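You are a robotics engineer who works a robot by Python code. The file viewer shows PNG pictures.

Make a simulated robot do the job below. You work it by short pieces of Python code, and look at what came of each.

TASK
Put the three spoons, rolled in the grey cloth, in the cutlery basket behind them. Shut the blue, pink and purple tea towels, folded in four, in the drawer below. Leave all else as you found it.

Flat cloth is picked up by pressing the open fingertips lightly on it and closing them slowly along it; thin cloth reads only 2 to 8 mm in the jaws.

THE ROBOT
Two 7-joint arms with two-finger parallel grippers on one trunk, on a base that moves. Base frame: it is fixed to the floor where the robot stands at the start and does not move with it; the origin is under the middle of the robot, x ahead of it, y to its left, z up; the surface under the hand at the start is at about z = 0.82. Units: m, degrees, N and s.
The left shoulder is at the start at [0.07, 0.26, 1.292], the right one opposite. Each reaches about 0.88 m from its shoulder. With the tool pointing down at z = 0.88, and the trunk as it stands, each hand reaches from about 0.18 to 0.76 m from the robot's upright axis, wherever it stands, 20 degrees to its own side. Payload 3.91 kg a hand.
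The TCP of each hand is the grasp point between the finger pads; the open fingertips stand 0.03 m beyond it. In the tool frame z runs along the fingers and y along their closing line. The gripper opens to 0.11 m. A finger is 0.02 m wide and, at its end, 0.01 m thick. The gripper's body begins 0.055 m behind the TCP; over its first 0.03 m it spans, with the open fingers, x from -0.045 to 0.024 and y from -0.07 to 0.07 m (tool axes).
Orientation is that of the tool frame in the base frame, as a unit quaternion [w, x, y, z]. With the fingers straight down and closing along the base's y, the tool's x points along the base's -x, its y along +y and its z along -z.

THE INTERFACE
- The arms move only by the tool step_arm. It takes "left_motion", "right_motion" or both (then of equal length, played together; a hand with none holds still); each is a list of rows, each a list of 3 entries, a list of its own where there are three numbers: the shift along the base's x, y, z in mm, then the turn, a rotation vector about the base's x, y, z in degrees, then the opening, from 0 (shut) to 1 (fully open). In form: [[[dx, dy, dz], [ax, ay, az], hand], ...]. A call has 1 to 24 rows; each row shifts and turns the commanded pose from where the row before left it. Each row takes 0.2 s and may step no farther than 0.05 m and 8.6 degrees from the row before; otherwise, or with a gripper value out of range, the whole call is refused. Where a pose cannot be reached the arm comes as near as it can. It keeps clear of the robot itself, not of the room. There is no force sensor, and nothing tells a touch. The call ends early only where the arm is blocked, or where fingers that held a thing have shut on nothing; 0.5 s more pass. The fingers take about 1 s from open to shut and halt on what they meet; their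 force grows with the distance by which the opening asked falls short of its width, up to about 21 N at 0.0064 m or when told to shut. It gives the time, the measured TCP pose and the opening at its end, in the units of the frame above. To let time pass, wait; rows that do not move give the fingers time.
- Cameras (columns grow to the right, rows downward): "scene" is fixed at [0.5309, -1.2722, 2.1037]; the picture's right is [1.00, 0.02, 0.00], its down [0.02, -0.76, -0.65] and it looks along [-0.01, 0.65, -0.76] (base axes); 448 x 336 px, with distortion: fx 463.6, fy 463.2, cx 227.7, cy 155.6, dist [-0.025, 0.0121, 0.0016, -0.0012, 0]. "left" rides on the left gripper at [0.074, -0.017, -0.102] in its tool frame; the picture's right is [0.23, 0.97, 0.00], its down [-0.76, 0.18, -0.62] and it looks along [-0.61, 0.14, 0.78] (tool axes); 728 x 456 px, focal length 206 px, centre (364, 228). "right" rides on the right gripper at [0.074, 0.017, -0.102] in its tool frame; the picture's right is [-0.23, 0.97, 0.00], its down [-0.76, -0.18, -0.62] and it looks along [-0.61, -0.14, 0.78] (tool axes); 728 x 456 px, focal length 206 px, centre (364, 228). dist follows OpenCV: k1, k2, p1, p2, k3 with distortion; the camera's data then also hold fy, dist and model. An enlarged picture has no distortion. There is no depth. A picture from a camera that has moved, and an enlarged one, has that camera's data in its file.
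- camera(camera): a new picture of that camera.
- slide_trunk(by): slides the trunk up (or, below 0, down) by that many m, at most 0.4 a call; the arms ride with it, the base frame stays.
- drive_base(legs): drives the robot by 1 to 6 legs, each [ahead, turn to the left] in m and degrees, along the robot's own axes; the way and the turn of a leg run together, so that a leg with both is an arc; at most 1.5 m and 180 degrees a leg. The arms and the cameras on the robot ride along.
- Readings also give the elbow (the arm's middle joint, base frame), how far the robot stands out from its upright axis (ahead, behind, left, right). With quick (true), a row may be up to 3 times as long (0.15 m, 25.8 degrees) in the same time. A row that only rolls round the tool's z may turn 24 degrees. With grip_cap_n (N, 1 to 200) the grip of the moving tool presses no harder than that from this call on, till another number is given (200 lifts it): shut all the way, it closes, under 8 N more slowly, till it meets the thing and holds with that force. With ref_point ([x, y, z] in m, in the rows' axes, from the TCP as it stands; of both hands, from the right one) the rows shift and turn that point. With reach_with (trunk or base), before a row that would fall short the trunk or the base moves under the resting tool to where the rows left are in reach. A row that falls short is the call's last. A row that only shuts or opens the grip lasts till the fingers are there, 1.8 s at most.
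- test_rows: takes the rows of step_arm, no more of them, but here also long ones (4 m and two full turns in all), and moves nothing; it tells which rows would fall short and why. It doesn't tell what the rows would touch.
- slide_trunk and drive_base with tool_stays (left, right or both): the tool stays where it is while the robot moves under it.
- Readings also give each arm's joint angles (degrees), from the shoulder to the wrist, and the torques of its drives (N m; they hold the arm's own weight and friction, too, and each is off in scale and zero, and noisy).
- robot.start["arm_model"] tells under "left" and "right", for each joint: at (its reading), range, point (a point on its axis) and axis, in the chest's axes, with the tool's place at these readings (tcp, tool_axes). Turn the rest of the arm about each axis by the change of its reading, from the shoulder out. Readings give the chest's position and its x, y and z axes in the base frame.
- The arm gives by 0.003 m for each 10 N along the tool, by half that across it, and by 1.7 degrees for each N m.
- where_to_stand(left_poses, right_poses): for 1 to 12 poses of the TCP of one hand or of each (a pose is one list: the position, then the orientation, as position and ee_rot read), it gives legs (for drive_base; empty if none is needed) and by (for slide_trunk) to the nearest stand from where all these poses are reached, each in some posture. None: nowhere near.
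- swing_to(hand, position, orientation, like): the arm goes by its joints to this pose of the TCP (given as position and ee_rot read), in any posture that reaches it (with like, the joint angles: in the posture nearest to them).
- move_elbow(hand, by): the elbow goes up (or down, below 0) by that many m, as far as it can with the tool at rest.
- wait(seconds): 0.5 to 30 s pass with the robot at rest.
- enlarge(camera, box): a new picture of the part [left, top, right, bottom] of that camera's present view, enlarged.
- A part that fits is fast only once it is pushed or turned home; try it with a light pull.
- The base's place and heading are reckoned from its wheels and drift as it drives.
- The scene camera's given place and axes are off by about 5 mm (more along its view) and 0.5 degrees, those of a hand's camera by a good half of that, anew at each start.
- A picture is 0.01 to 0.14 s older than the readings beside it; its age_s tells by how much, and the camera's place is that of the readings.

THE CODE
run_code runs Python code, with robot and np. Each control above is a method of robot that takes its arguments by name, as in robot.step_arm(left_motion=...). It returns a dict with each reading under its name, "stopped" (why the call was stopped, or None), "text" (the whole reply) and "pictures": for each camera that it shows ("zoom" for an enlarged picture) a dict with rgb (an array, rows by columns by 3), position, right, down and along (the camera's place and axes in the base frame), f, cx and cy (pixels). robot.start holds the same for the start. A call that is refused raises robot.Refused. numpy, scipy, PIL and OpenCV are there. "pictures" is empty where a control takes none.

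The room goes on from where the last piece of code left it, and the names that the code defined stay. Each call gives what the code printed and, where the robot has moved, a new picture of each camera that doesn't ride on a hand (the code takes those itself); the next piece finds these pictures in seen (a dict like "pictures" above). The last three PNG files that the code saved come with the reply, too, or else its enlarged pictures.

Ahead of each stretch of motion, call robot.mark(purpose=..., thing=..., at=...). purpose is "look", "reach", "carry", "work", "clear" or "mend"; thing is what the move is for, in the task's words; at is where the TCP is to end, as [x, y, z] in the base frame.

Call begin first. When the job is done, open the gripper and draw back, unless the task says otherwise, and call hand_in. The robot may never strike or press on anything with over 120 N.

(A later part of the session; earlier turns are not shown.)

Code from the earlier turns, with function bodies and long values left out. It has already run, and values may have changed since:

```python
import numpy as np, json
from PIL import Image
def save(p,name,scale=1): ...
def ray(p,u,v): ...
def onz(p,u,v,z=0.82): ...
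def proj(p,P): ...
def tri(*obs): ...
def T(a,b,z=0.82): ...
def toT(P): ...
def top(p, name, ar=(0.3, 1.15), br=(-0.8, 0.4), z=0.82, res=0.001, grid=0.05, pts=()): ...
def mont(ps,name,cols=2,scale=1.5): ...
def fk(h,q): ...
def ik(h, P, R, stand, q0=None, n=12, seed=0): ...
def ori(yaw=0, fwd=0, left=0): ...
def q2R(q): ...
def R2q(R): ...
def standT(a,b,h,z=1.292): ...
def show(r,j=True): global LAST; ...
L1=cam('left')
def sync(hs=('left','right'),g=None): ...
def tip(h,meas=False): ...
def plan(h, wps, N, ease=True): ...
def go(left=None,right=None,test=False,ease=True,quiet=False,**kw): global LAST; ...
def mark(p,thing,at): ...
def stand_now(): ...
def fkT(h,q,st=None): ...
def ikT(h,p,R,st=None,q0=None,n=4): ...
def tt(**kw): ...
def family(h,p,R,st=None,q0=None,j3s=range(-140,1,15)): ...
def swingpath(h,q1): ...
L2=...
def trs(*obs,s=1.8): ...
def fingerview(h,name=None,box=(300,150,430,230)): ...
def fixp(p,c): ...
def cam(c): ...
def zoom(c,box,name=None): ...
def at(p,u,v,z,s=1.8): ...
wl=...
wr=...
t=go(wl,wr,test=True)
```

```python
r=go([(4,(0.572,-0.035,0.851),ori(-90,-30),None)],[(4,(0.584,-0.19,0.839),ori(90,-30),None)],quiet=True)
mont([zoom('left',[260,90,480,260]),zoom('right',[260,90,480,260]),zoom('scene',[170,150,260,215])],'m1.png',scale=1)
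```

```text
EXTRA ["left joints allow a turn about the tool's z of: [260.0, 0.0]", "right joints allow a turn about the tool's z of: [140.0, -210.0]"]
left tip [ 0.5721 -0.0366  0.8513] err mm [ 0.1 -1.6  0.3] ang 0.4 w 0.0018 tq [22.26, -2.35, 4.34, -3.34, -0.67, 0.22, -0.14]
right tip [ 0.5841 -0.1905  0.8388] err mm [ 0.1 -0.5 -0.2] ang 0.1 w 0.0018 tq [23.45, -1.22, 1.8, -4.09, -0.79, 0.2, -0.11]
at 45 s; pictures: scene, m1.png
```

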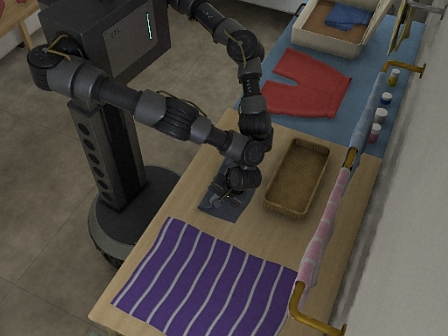

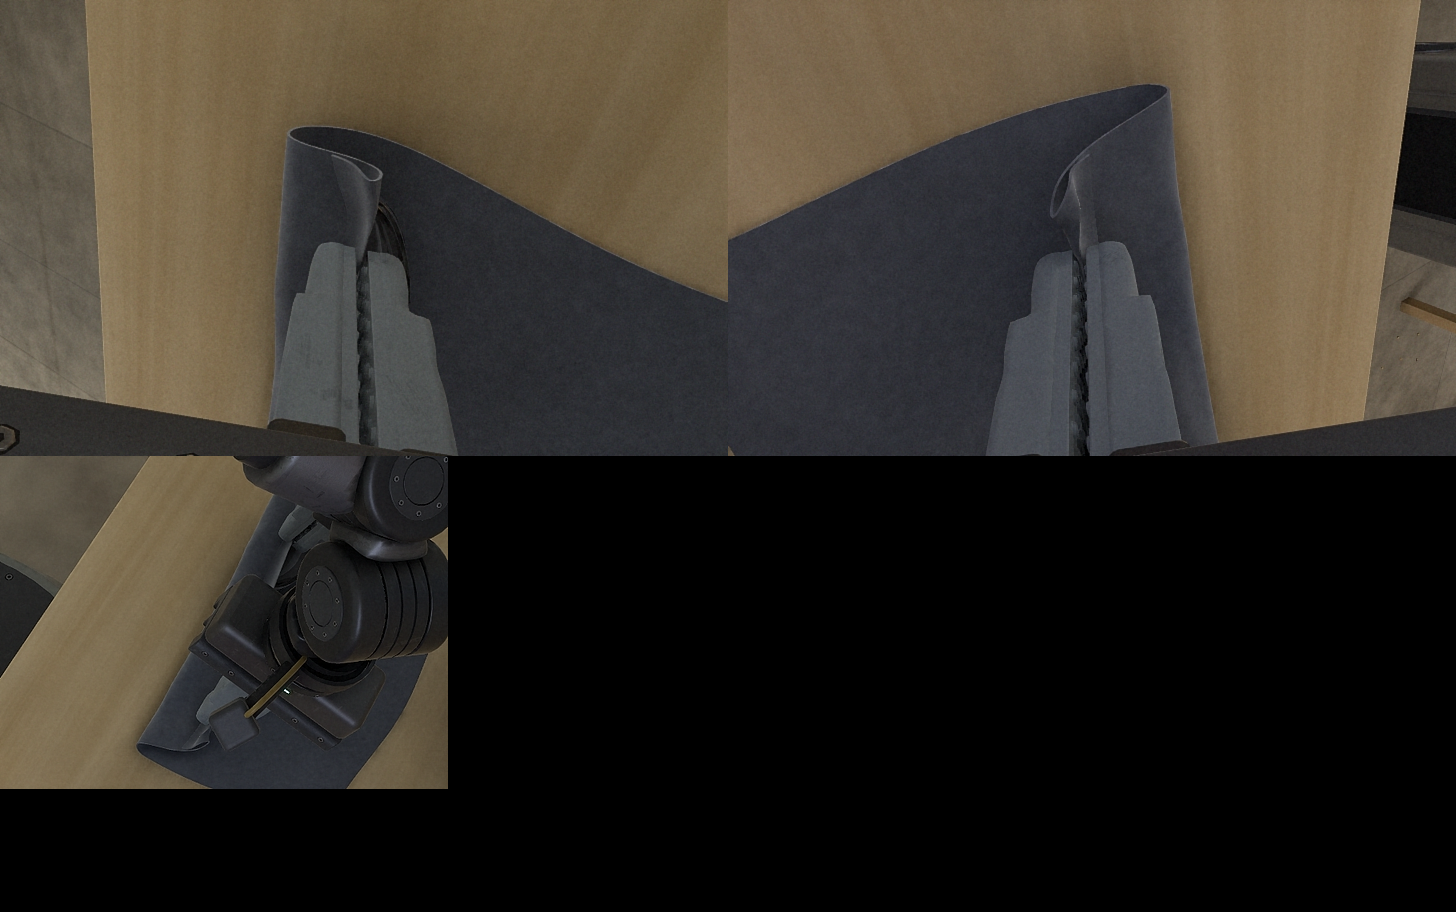

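```python
mark('clear','grey cloth',(0.61,-0.035,0.862))
r=go([(3,(0.575,-0.035,0.855),ori(-90,-27),0.022)],[(3,(0.587,-0.19,0.843),ori(90,-27),0.022)],quiet=True)
A=zoom('left',[260,90,480,260]);B=zoom('right',[260,90,480,260])
r=go([(5,(0.612,-0.035,0.857),ori(-90,-12),0.026)],[(5,(0.622,-0.19,0.847),ori(90,-12),0.026)],quiet=True)
mont([A,B,zoom('left',[220,90,440,260]),zoom('right',[290,90,510,260])],'m1.png',scale=1)
```

```text
EXTRA ["left joints allow a turn about the tool's z of: [270.0, -40.0]", "right joints allow a turn about the tool's z of: [140.0, -230.0]"]
left tip [ 0.5745 -0.0354  0.8551] err mm [-0.5 -0.4  0.1] ang 0.2 w 0.0222 tq [23.19, -4.38, 4.63, -3.62, -0.31, 0.49, -0.34]
right tip [ 0.5871 -0.1901  0.843 ] err mm [ 0.1 -0.1 -0. ] ang 0.2 w 0.0222 tq [23.41, -1.42, 3.28, -3.27, -0.64, 0.46, -0.17]
EXTRA ["left joints allow a turn about the tool's z of: [270.0, -100.0]", "right joints allow a turn about the tool's z of: [130.0, -240.0]"]
left tip [ 0.6118 -0.0353  0.8567] err mm [-0.2 -0.3 -0.3] ang 0.2 w 0.0252 tq [22.84, -1.83, 5.93, -2.86, -0.11, 0.11, -0.27]
right tip [ 0.6224 -0.1901  0.8469] err mm [ 0.4 -0.1 -0.1] ang 0.1 w 0.0252 tq [23.52, -0.96, 5.26, -2.27, -0.31, 0.3, -0.16]
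at 47 s; pictures: scene, m1.png
```

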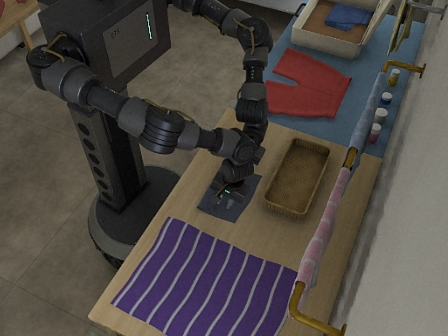

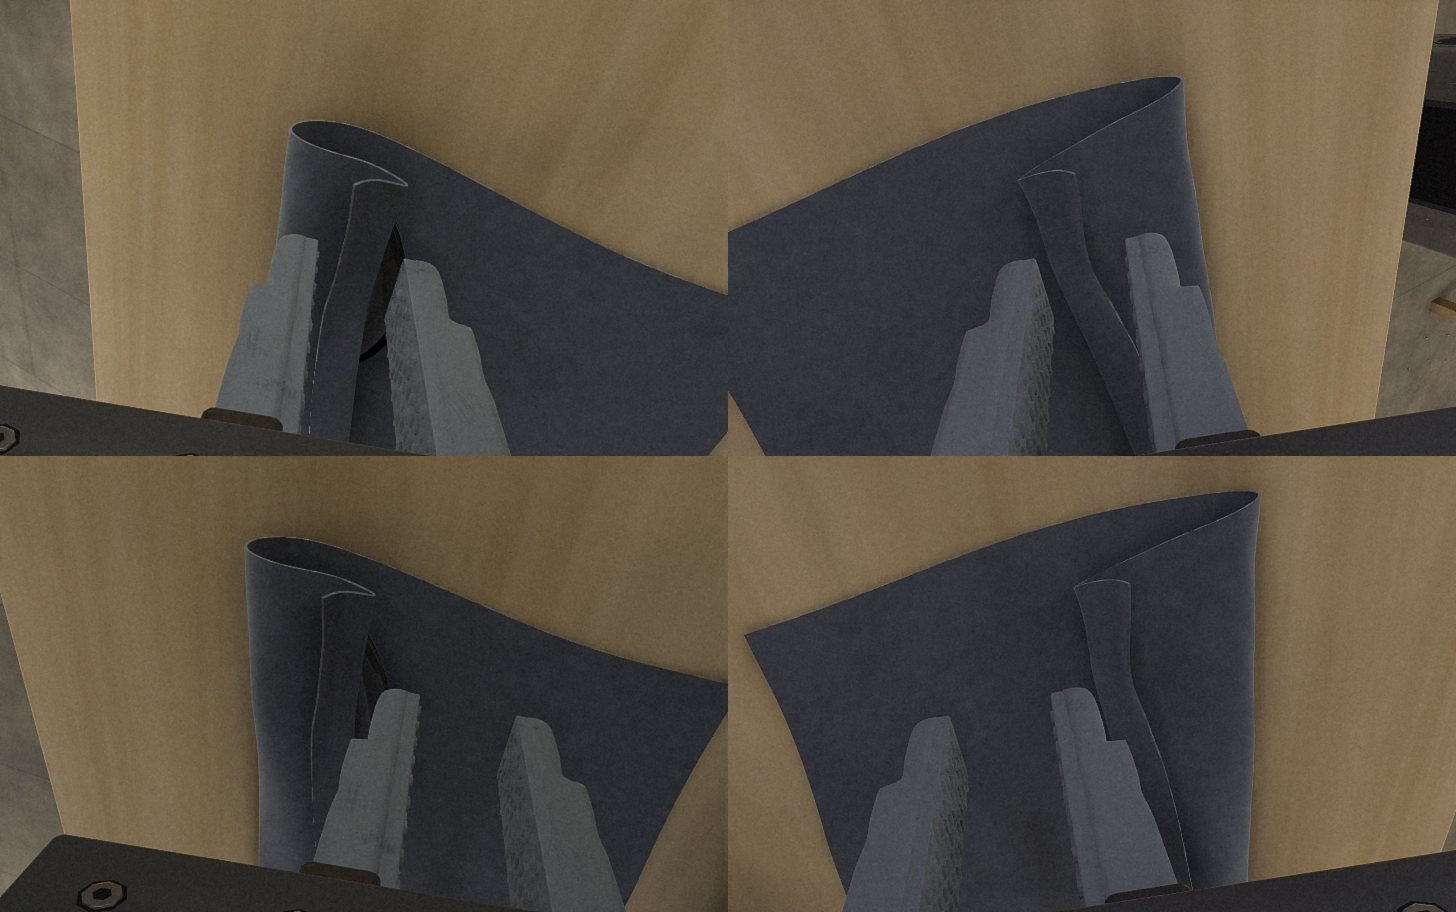

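```python
mark('reach','grey cloth',(0.674,-0.035,0.82))
r=go([(5,(0.673,-0.035,0.842),ori(-90,0),0.021)],[(5,(0.671,-0.19,0.842),ori(90,0),0.021)],quiet=True)
def top2(name,ar,brl,brr,z=0.8215,res=0.0004,grid=0.02):
    global Lc,Rc_
    Lc=cam('left');Rc_=cam('right')
    top(Lc,'/tmp/a.png',ar=ar,br=brl,z=z,res=res,grid=grid); top(Rc_,'/tmp/b.png',ar=ar,br=brr,z=z,res=res,grid=grid)
    mont([np.array(Image.open('/tmp/a.png')),np.array(Image.open('/tmp/b.png'))],name,scale=1)
top2('m1.png',(0.48,0.74),(-0.14,0.08),(-0.3,-0.08))
mont([zoom('scene',[170,150,270,225])],'m2.png',cols=1,scale=2)
```

```text
EXTRA ["left joints allow a turn about the tool's z of: [270.0, -110.0]", "right joints allow a turn about the tool's z of: [140.0, -240.0]"]
left tip [ 0.6728 -0.0354  0.8426] err mm [-0.2 -0.4  0.6] ang 0.4 w 0.0222 tq [23.08, -1.9, 4.71, -2.35, -0.06, -0.24, -0.27]
right tip [ 0.6713 -0.1902  0.8424] err mm [ 0.3 -0.2  0.4] ang 0.3 w 0.0222 tq [24.74, -0.02, 5.94, -1.75, 0.0, -0.03, -0.09]
at 49 s; pictures: scene, b.png, m1.png, m2.png
```

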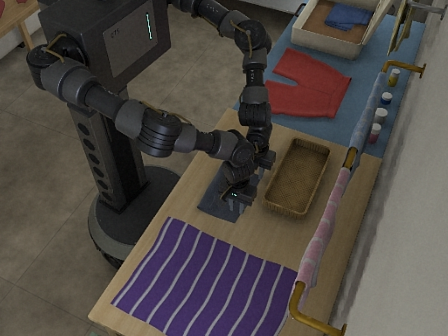

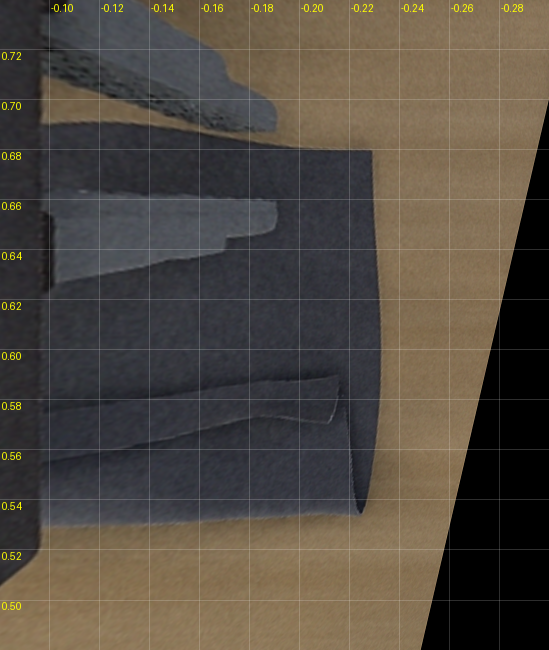

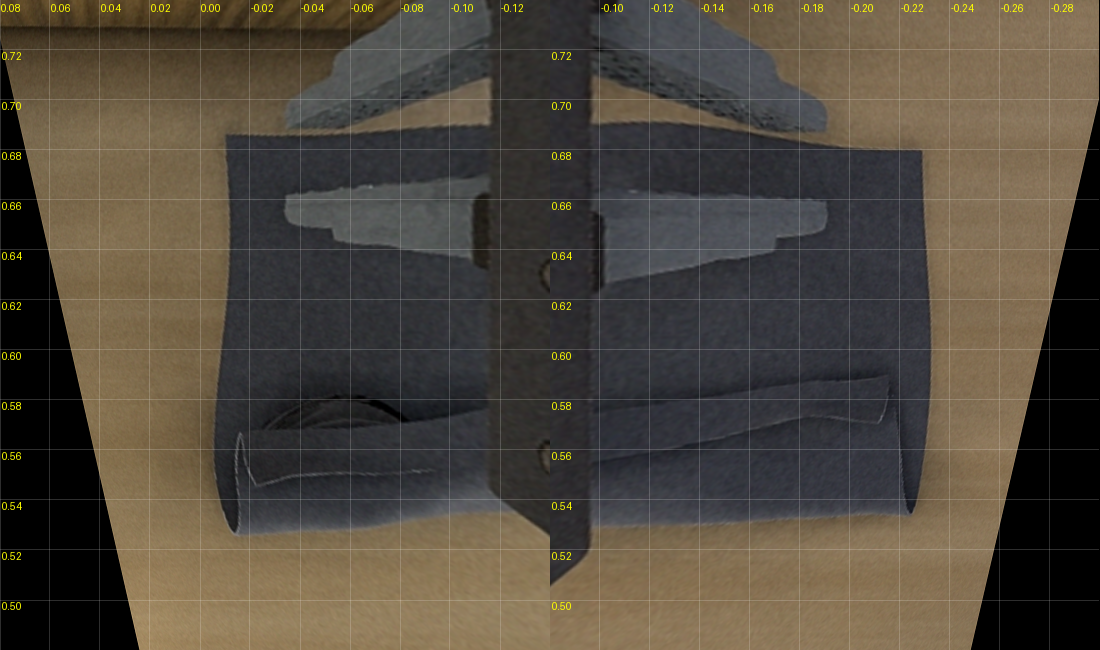

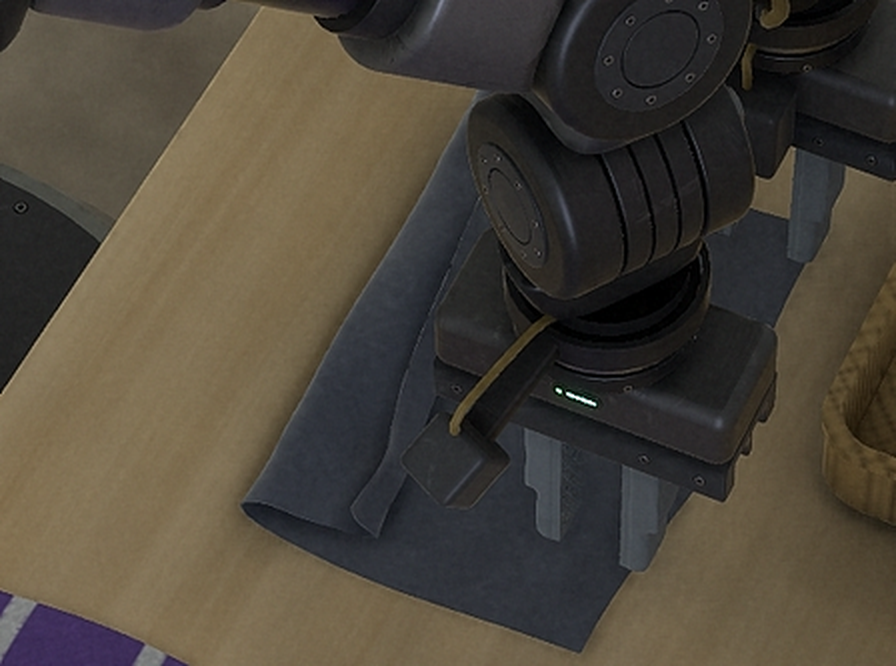

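```python
r=go([(3,(0.6728,-0.035,0.824),None,None),(4,(0.6728,-0.035,0.8195),None,None),(5,None,None,None),(9,(0.666,-0.035,0.8195),None,0.0),(12,None,None,None)],
     [(3,(0.669,-0.19,0.824),None,None),(4,(0.669,-0.19,0.8195),None,None),(5,None,None,None),(9,(0.662,-0.19,0.8195),None,0.0),(12,None,None,None)],quiet=True,ease=False)
mont([zoom('left',[280,110,460,250]),zoom('right',[280,110,460,250])],'m1.png',scale=1)
```

```text
EXTRA ["left joints allow a turn about the tool's z of: [260.0, -120.0]", "right joints allow a turn about the tool's z of: [140.0, -240.0]"]
left tip [ 0.6665 -0.0357  0.8212] err mm [ 0.5 -0.7  1.7] ang 0.4 w 0.0018 tq [20.91, -3.09, 3.02, -2.32, -0.21, 0.17, -0.26]
right tip [ 0.6624 -0.1896  0.8214] err mm [0.4 0.4 1.9] ang 0.3 w 0.0024 tq [21.15, -0.09, 4.68, -1.33, -0.47, 0.17, -0.13]
at 51 s; pictures: scene, m1.png
```

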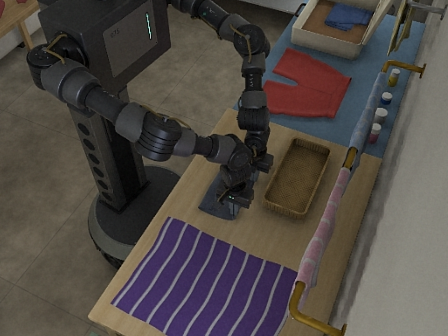

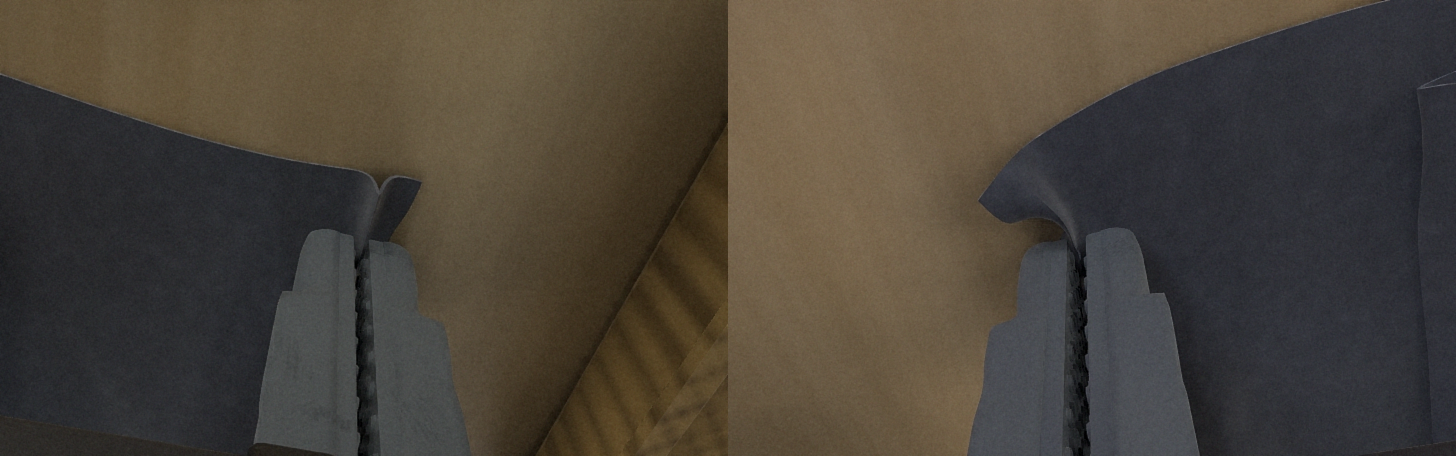

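```python
wl=[(3,(0.645,-0.035,0.858),ori(-90,3),None),(7,(0.592,-0.035,0.888),ori(-90,12),None),(11,(0.538,-0.035,0.872),ori(-90,22),None),(15,(0.508,-0.035,0.84),ori(-90,30),None)]
wr=[(3,(0.642,-0.19,0.855),ori(90,3),None),(7,(0.592,-0.19,0.882),ori(90,12),None),(11,(0.540,-0.19,0.866),ori(90,22),None),(15,(0.512,-0.19,0.836),ori(90,30),None)]
t=go(wl,wr,test=True)
if 'every row' in t['text']:
    mark('work','grey cloth',(0.508,-0.035,0.84))
    r=go(wl,wr)
    mont([zoom('left',[260,90,480,260]),zoom('right',[260,90,480,260]),zoom('scene',[170,150,260,215])],'m1.png',scale=1)
```

```text
left rows 15 max step 17.5 mm 2.5 deg
right rows 15 max step 16.3 mm 2.5 deg
every row is in reach
EXTRA ["left joints allow a turn about the tool's z of: [310.0, -20.0]", "right joints allow a turn about the tool's z of: [80.0, -270.0]"]
t 54.9 stopped None
left [ 0.4927 -0.0356  0.8659] z [ 0.5  -0.   -0.87] x [ 0.  1. -0.] w 0.0018 ([84.3, -19.9, -130.7, 108.0, -78.9, -36.3, 144.5], array([0.53, 0.06, 1.24]))
right [ 0.497  -0.1897  0.8623] z [ 0.5   0.   -0.87] x [ 0. -1. -0.] w 0.0021 ([80.2, 15.2, -126.1, 121.9, -63.3, -57.8, 95.5], array([ 0.48, -0.38,  1.21]))
base [0.1   0.014] -8.8 chest z 1.2926
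left tip [ 0.5076 -0.0357  0.8399] err mm [-0.4 -0.7 -0.1] ang 0.3 w 0.0018 tq [17.09, -2.8, 4.83, -0.12, -0.95, -0.27, -0.33]
right tip [ 0.5121 -0.1896  0.8363] err mm [0.1 0.4 0.3] ang 0.2 w 0.0021 tq [17.7, 0.11, 5.38, 1.9, -0.22, -0.36, -0.17]
at 55 s; pictures: scene, m1.png
```

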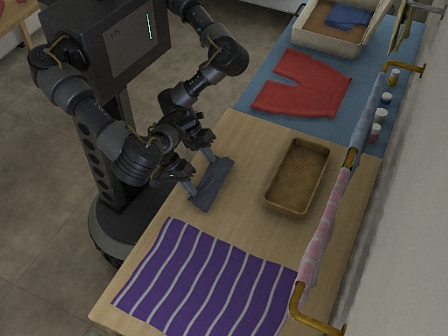

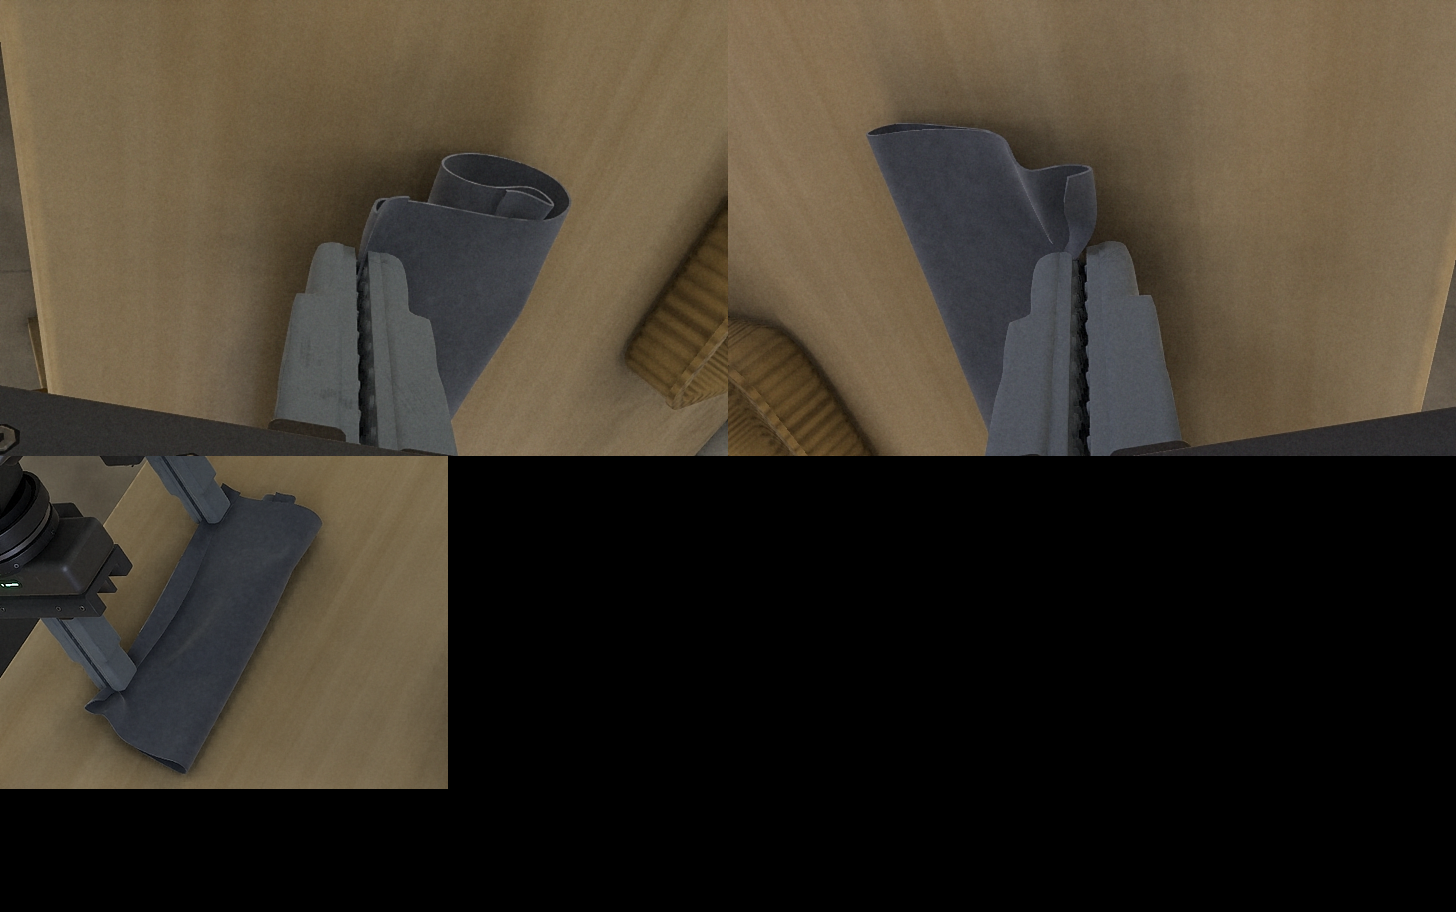

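```python
r=go([(4,(0.502,-0.035,0.8285),ori(-90,14),None)],[(4,(0.498,-0.19,0.8275),ori(90,14),None)],quiet=True)
A=zoom('left',[260,90,480,260]);B=zoom('right',[260,90,480,260])
mark('clear','grey cloth',(0.47,-0.035,0.87))
r=go([(3,(0.495,-0.035,0.8275),ori(-90,6),0.02),(7,(0.468,-0.035,0.829),ori(-90,0),None)],[(3,(0.491,-0.19,0.8265),ori(90,6),0.02),(7,(0.464,-0.19,0.828),ori(90,0),None)],quiet=True)
mont([A,B,zoom('left',[300,90,520,260]),zoom('right',[220,90,440,260])],'m1.png',scale=1)
mont([zoom('scene',[170,150,270,225])],'m2.png',cols=1,scale=2)
```

```text
EXTRA ["left joints allow a turn about the tool's z of: [300.0, -50.0]", "right joints allow a turn about the tool's z of: [90.0, -260.0]"]
left tip [ 0.5009 -0.0363  0.8286] err mm [-1.1 -1.3  0.1] ang 0.2 w 0.0018 tq [18.16, -3.39, 5.88, -1.23, -0.56, -0.08, -0.19]
right tip [ 0.4977 -0.1902  0.8272] err mm [-0.3 -0.2 -0.3] ang 0.3 w 0.0021 tq [18.47, 0.38, 6.16, 1.99, -0.16, -0.26, -0.17]
EXTRA ["left joints allow a turn about the tool's z of: [300.0, -60.0]", "right joints allow a turn about the tool's z of: [90.0, -260.0]"]
left tip [ 0.4673 -0.0358  0.8288] err mm [-0.7 -0.8 -0.2] ang 0.3 w 0.0195 tq [18.21, -2.11, 6.76, -1.31, -0.15, -0.04, -0.34]
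right tip [ 0.4638 -0.1899  0.8285] err mm [-0.2  0.1  0.5] ang 0.2 w 0.0201 tq [19.09, -0.88, 6.59, 1.32, -0.04, 0.11, -0.18]
at 59 s; pictures: scene, m1.png, m2.png
```

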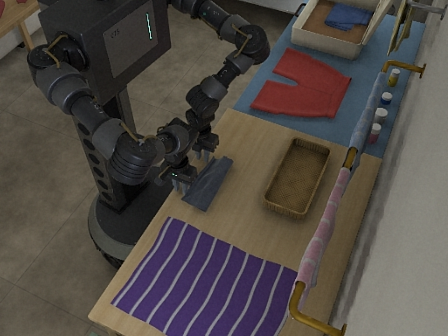

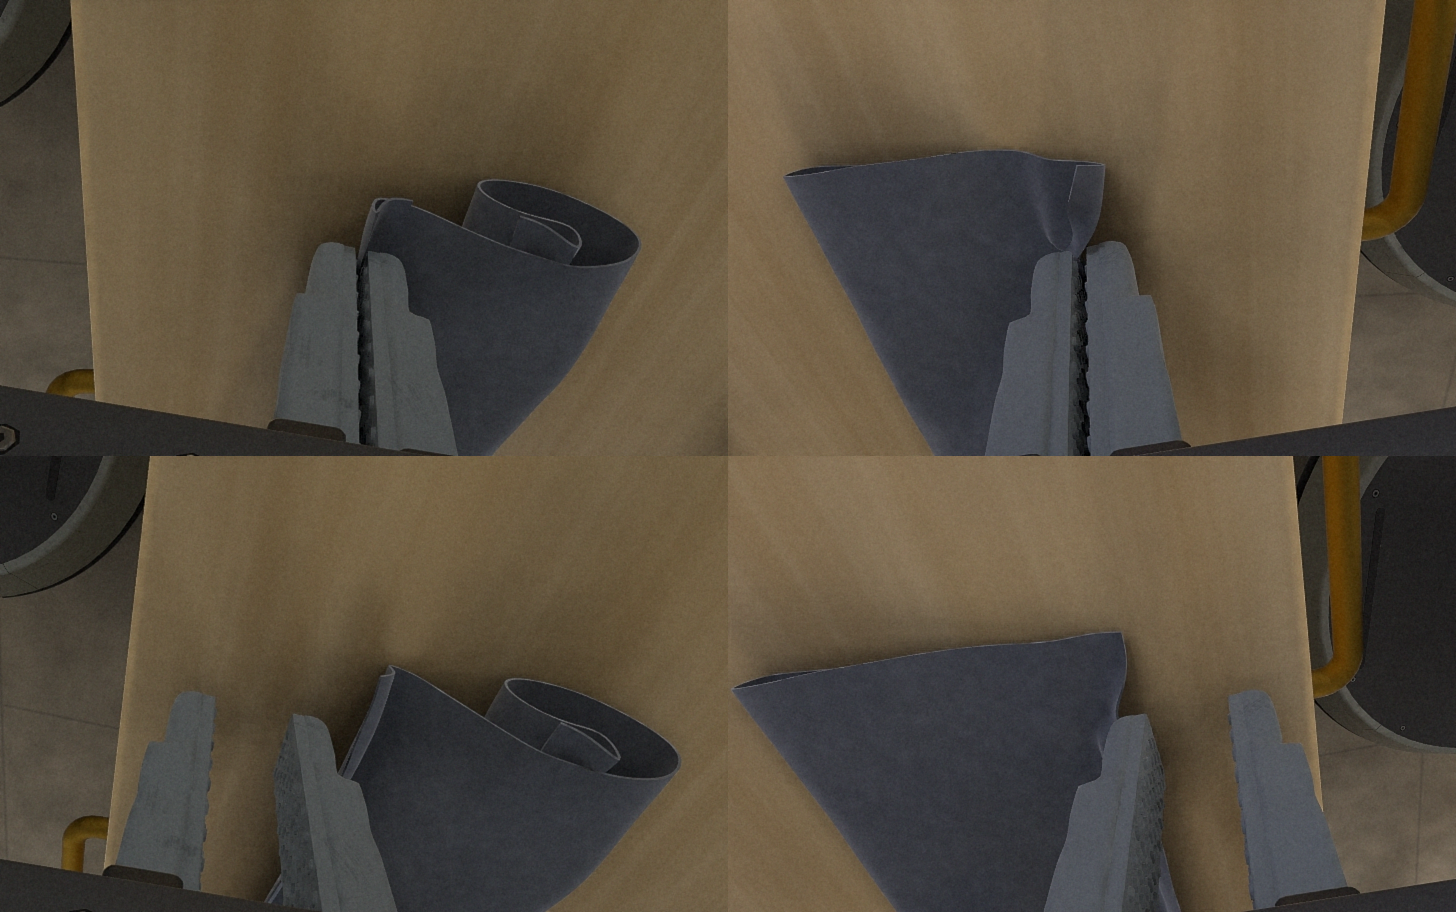

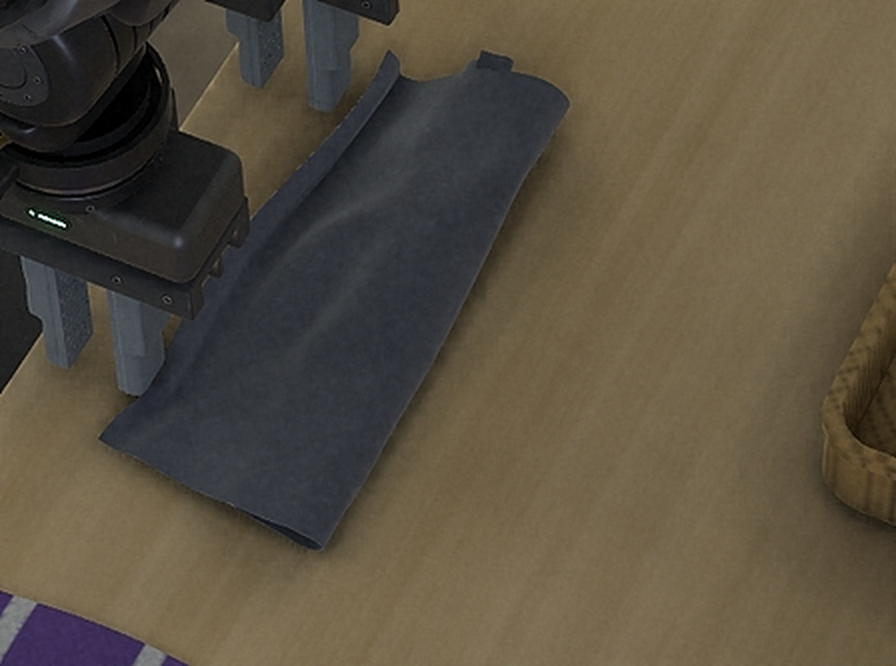

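```python
print('rim FL outer',trs((L1,908,462),(L2,1160,320)))
print('rim NL outer',trs((L1,1002,325),(L2,925,212)))
for z in(0.86,0.87):
    print(z,'near rim inner',at(L1,750,298,z),'L2',at(L2,820,330,z),'far rim outer',at(L1,760,461,z),at(L2,1040,432,z))
print('left rim',[ (at(L1,965,395,z),at(L2,1050,252,z)) for z in (0.86,0.87)])
wl=[(3,(0.47,-0.04,0.868),None,0.04),(8,(0.55,-0.098,0.872),ori(-90),0.066)]
wr=[(2,(0.464,-0.20,0.855),None,None),(8,(0.50,-0.31,0.90),ori(90),0.03)]
t=go(wl,wr,test=True)
if 'every row' in t['text']:
    mark('reach','spoons rolled in the grey cloth',(0.55,-0.098,0.828))
    r=go(wl,wr,quiet=True)
    Lc=cam('left');top(Lc,'t1.png',ar=(0.44,0.66),br=(-0.2,0.04),z=0.838,res=0.0004,grid=0.02)
```

```text
rim FL outer (array([0.8621, 0.1757, 0.862 ]), [0.0002, 0.0002])
rim NL outer (array([0.7366, 0.1769, 0.856 ]), [0.0017, 0.0017])
0.86 near rim inner [0.7325 0.0077 0.86  ] L2 [0.7228 0.1217 0.86  ] far rim outer [0.8729 0.0507 0.86  ] [0.8778 0.1083 0.86  ]
0.87 near rim inner [0.7288 0.0048 0.87  ] L2 [0.7166 0.1248 0.87  ] far rim outer [0.8629 0.0459 0.87  ] [0.8617 0.1122 0.87  ]
left rim [(array([0.7919, 0.1837, 0.86  ]), array([0.7905, 0.1811, 0.86  ])), (array([0.7855, 0.1728, 0.87  ]), array([0.78  , 0.1804, 0.87  ]))]
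left rows 8 max step 26.4 mm 0.0 deg
right rows 8 max step 25.8 mm 0.0 deg
every row is in reach
EXTRA ["left joints allow a turn about the tool's z of: [290.0, -80.0]", "right joints allow a turn about the tool's z of: [100.0, -240.0]"]
left tip [ 0.5492 -0.0992  0.8722] err mm [-0.8 -1.2  0.2] ang 0.2 w 0.0663 tq [19.41, -3.11, 6.17, -2.36, -0.07, -0.19, -0.37]
right tip [ 0.5002 -0.3103  0.9   ] err mm [ 0.2 -0.3  0. ] ang 0.4 w 0.0309 tq [18.42, -1.21, 7.03, 0.44, -0.13, 0.02, -0.12]
at 61 s; pictures: scene, t1.png
```

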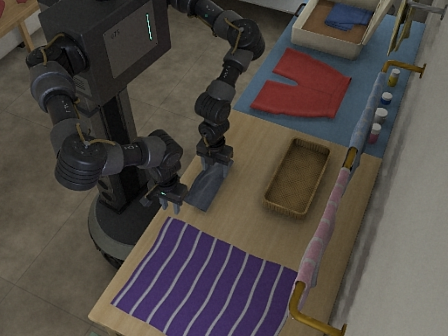

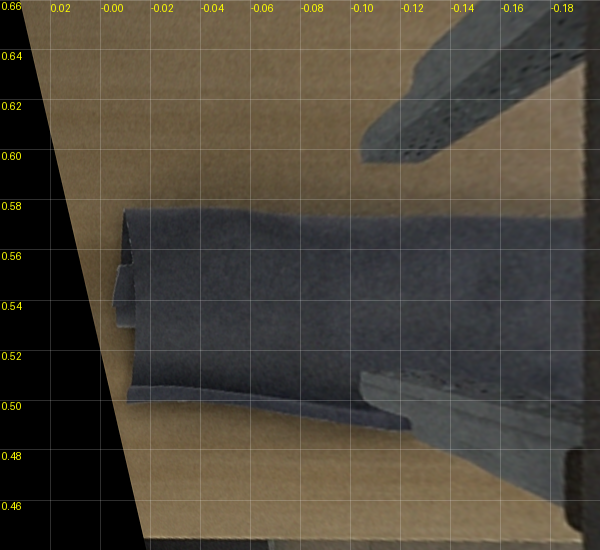

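```python
r=go([(5,(0.553,-0.100,0.8255),ori(-90),0.066)],quiet=True)
A=zoom('left',[260,20,480,260])
r=go([(6,None,None,0.0),(8,None,None,0.0)],quiet=True,ease=False,grip_cap_n=14)
mont([A,zoom('left',[260,20,480,260]),zoom('scene',[170,150,260,215])],'m1.png',scale=1)
```

```text
EXTRA ["left joints allow a turn about the tool's z of: [280.0, -80.0]"]
left tip [ 0.5526 -0.1009  0.8253] err mm [-0.4 -0.9 -0.2] ang 0.2 w 0.0663 tq [21.24, -2.76, 5.66, -1.92, -0.07, -0.26, -0.21]
EXTRA ["left joints allow a turn about the tool's z of: [280.0, -80.0]"]
left tip [ 0.5528 -0.1007  0.8253] err mm [-0.2 -0.7 -0.2] ang 0.2 w 0.009 tq [21.13, -3.47, 5.67, -2.65, -0.03, -0.04, -0.24]
at 67 s; pictures: scene, m1.png
```

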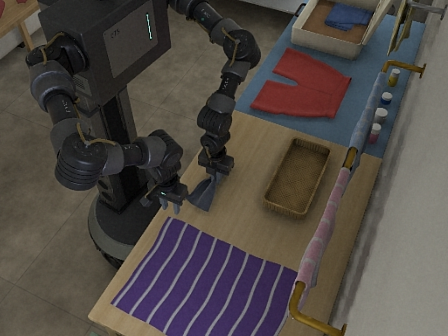

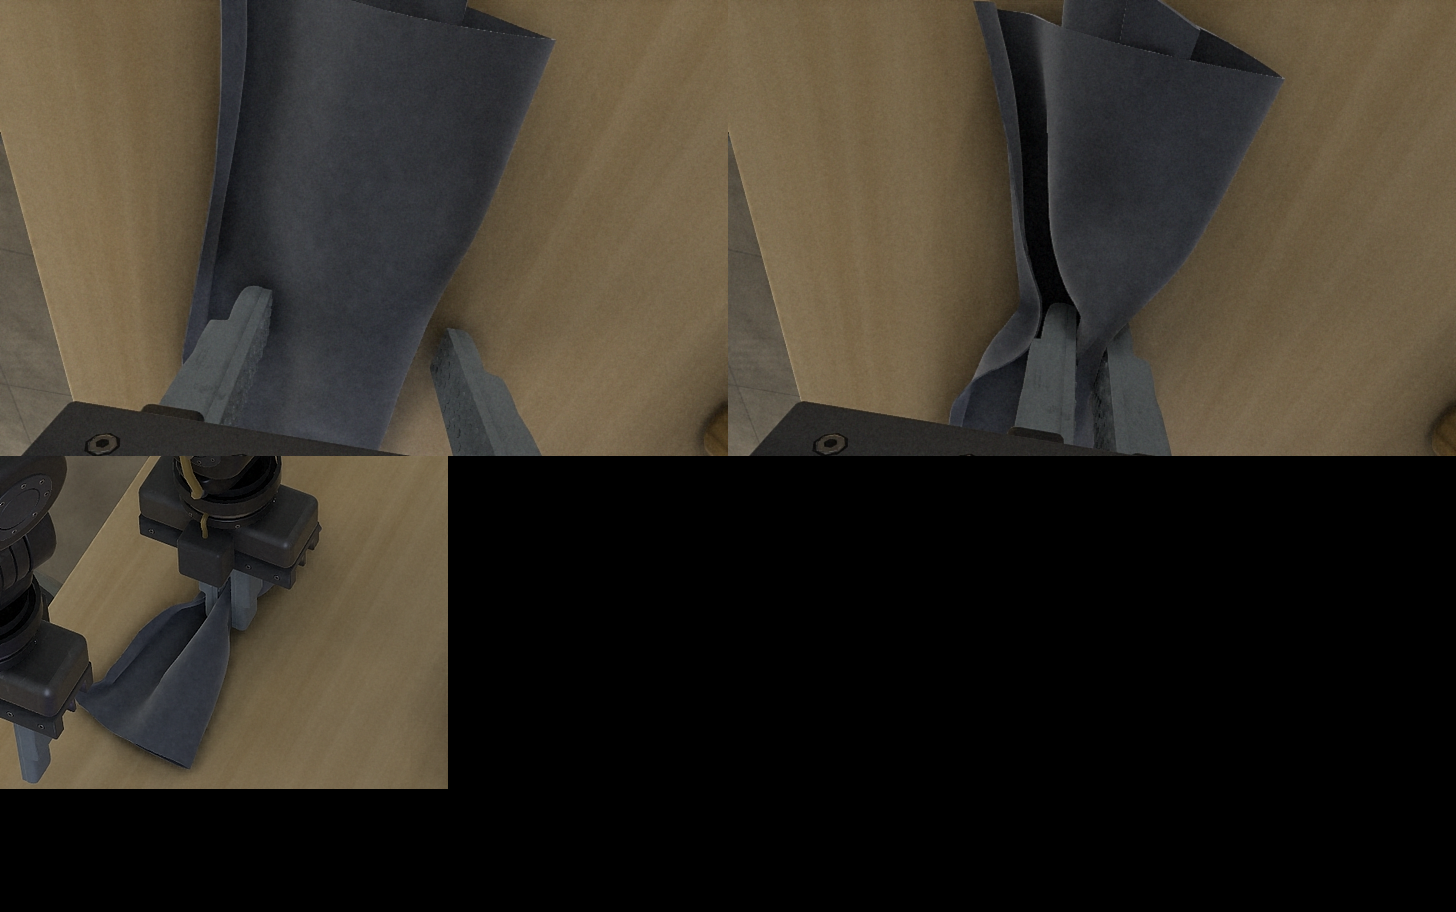

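```python
mark('carry','spoons rolled in the grey cloth',(0.79,0.05,0.835))
r=go([(7,(0.565,-0.09,0.885),ori(-90,3),None)],quiet=True)
mont([zoom('left',[260,0,480,260]),zoom('right',[200,120,520,300]),zoom('scene',[170,140,260,205])],'m1.png',scale=1)
```

```text
EXTRA ["left joints allow a turn about the tool's z of: [290.0, -70.0]"]
left tip [ 0.5645 -0.0912  0.8848] err mm [-0.5 -1.2 -0.2] ang 0.4 w 0.0087 tq [20.96, -2.2, 6.74, -2.83, -0.41, -0.17, -0.2]
at 69 s; pictures: scene, m1.png
```

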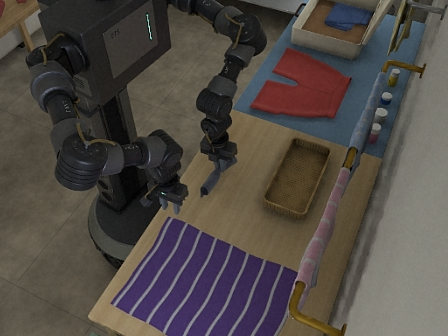

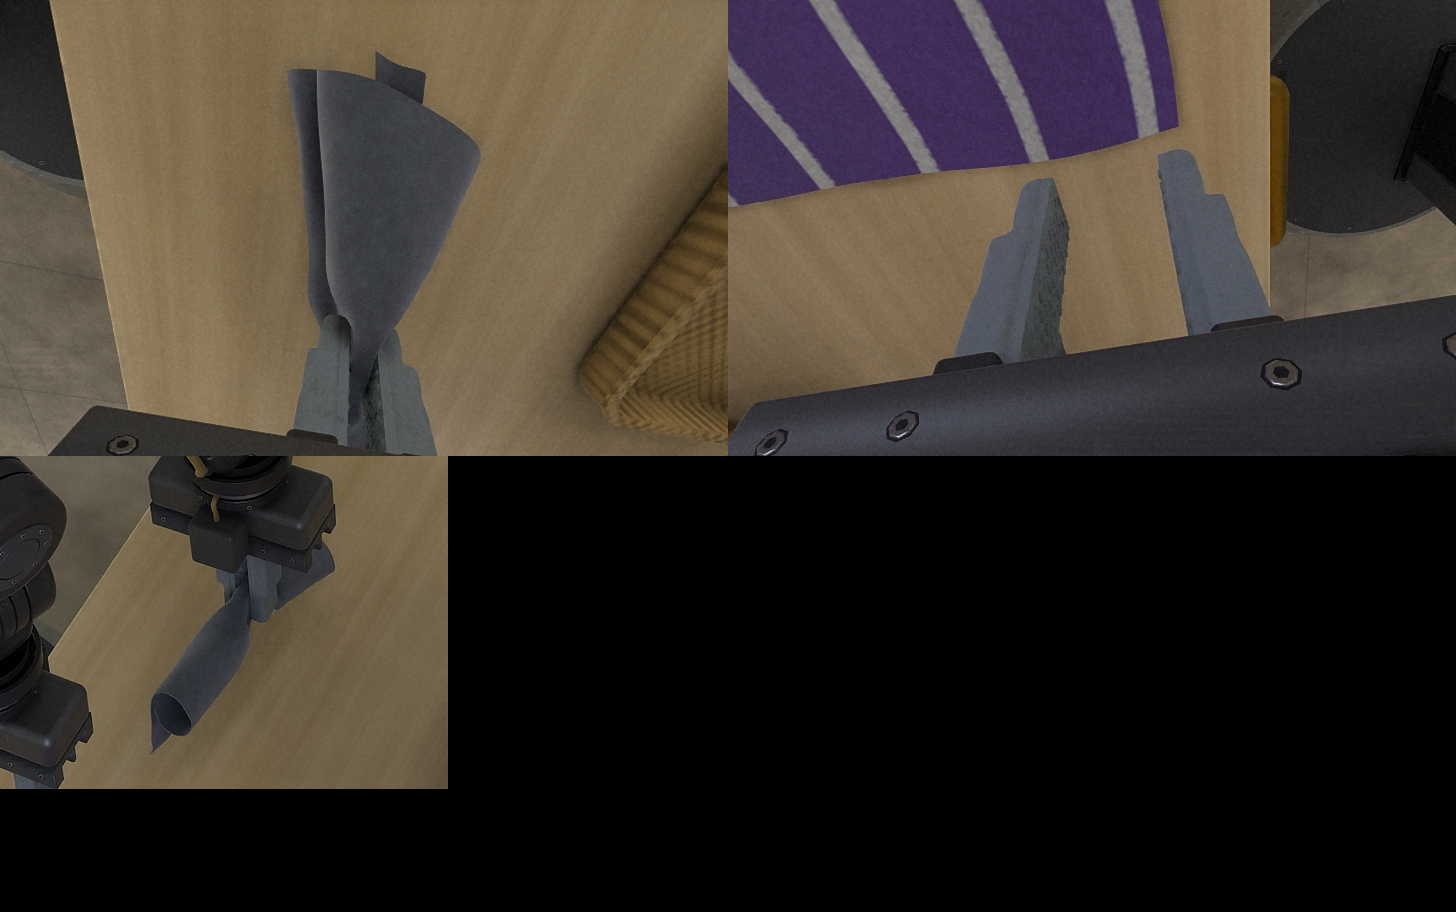

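```python
wl=[(4,(0.62,-0.05,0.92),ori(-90,7),None),(11,(0.80,0.04,0.925),ori(-90,16),None),(14,(0.826,0.047,0.895),ori(-90,18),None),(17,(0.824,0.047,0.862),ori(-90,18),None),(21,(0.805,0.047,0.846),ori(-90,20),None)]
t=go(wl,None,test=True)
if 'every row' in t['text']:
    r=go(wl,None)
    mont([zoom('left',[240,0,520,260]),zoom('scene',[250,130,350,220])],'m1.png',scale=1.3)
```

```text
left rows 21 max step 34.1 mm 1.3 deg
every row is in reach
EXTRA ["left joints allow a turn about the tool's z of: [250.0, -290.0]"]
t 73.6 stopped None
left [0.7947 0.0459 0.8738] z [ 0.34  0.   -0.94] x [0. 1. 0.] w 0.0087 ([85.0, 4.6, -124.1, 58.0, -49.9, -5.6, 67.9], array([0.58, 0.21, 1.24]))
right [ 0.5001 -0.31    0.9299] z [ 0.01 -0.   -1.  ] x [-0. -1.  0.] w 0.0309 ([94.9, 35.7, -120.3, 115.8, -63.3, -8.3, 68.3], array([ 0.42, -0.5 ,  1.3 ]))
base [0.1   0.014] -8.8 chest z 1.2925
left tip [0.805  0.0459 0.8456] err mm [-0.  -1.1 -0.4] ang 0.3 w 0.0087 tq [25.53, -1.96, 5.24, -3.65, 0.2, -0.39, -0.19]
at 74 s; pictures: scene, m1.png
```

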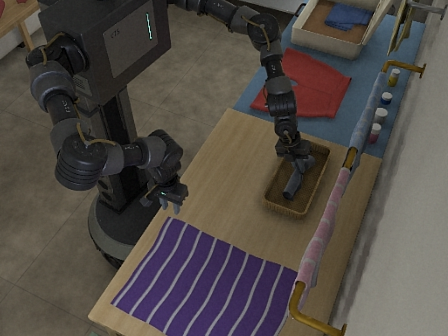

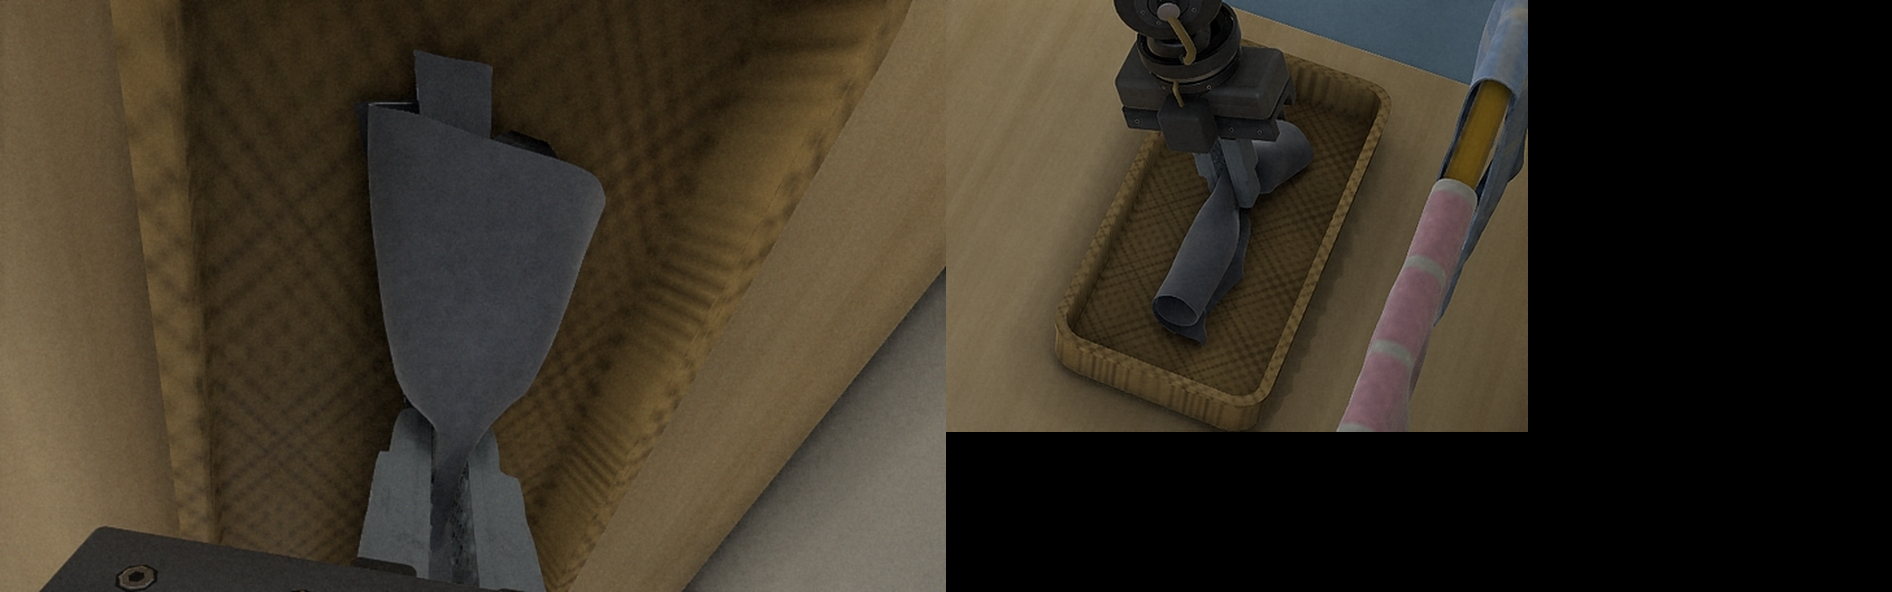

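```python
r=go([(5,(0.786,0.047,0.8335),ori(-90,14),None)],None,quiet=True)
A=zoom('left',[240,0,520,260]);B=zoom('scene',[260,140,335,215])
mark('clear','spoons rolled in the grey cloth',(0.76,0.047,0.91))
r=go([(4,(0.786,0.047,0.837),ori(-90,12),0.042),(5,None,None,None),(11,(0.772,0.047,0.905),ori(-90,14),None)],None,quiet=True,grip_cap_n=200)
mont([A,B,zoom('left',[240,20,520,280]),zoom('scene',[260,140,335,215])],'m1.png',scale=1.3)
```

```text
EXTRA ["left joints allow a turn about the tool's z of: [250.0, -300.0]"]
left tip [0.7861 0.0465 0.8338] err mm [ 0.1 -0.5  0.3] ang 0.2 w 0.0087 tq [25.26, -3.07, 5.15, -3.47, 0.1, -0.21, -0.29]
EXTRA ["left joints allow a turn about the tool's z of: [260.0, -120.0]"]
left tip [0.7711 0.0459 0.9051] err mm [-0.9 -1.1  0.1] ang 0.3 w 0.0417 tq [24.39, -2.41, 6.06, -3.6, 0.0, -0.22, -0.22]
at 78 s; pictures: scene, m1.png
```

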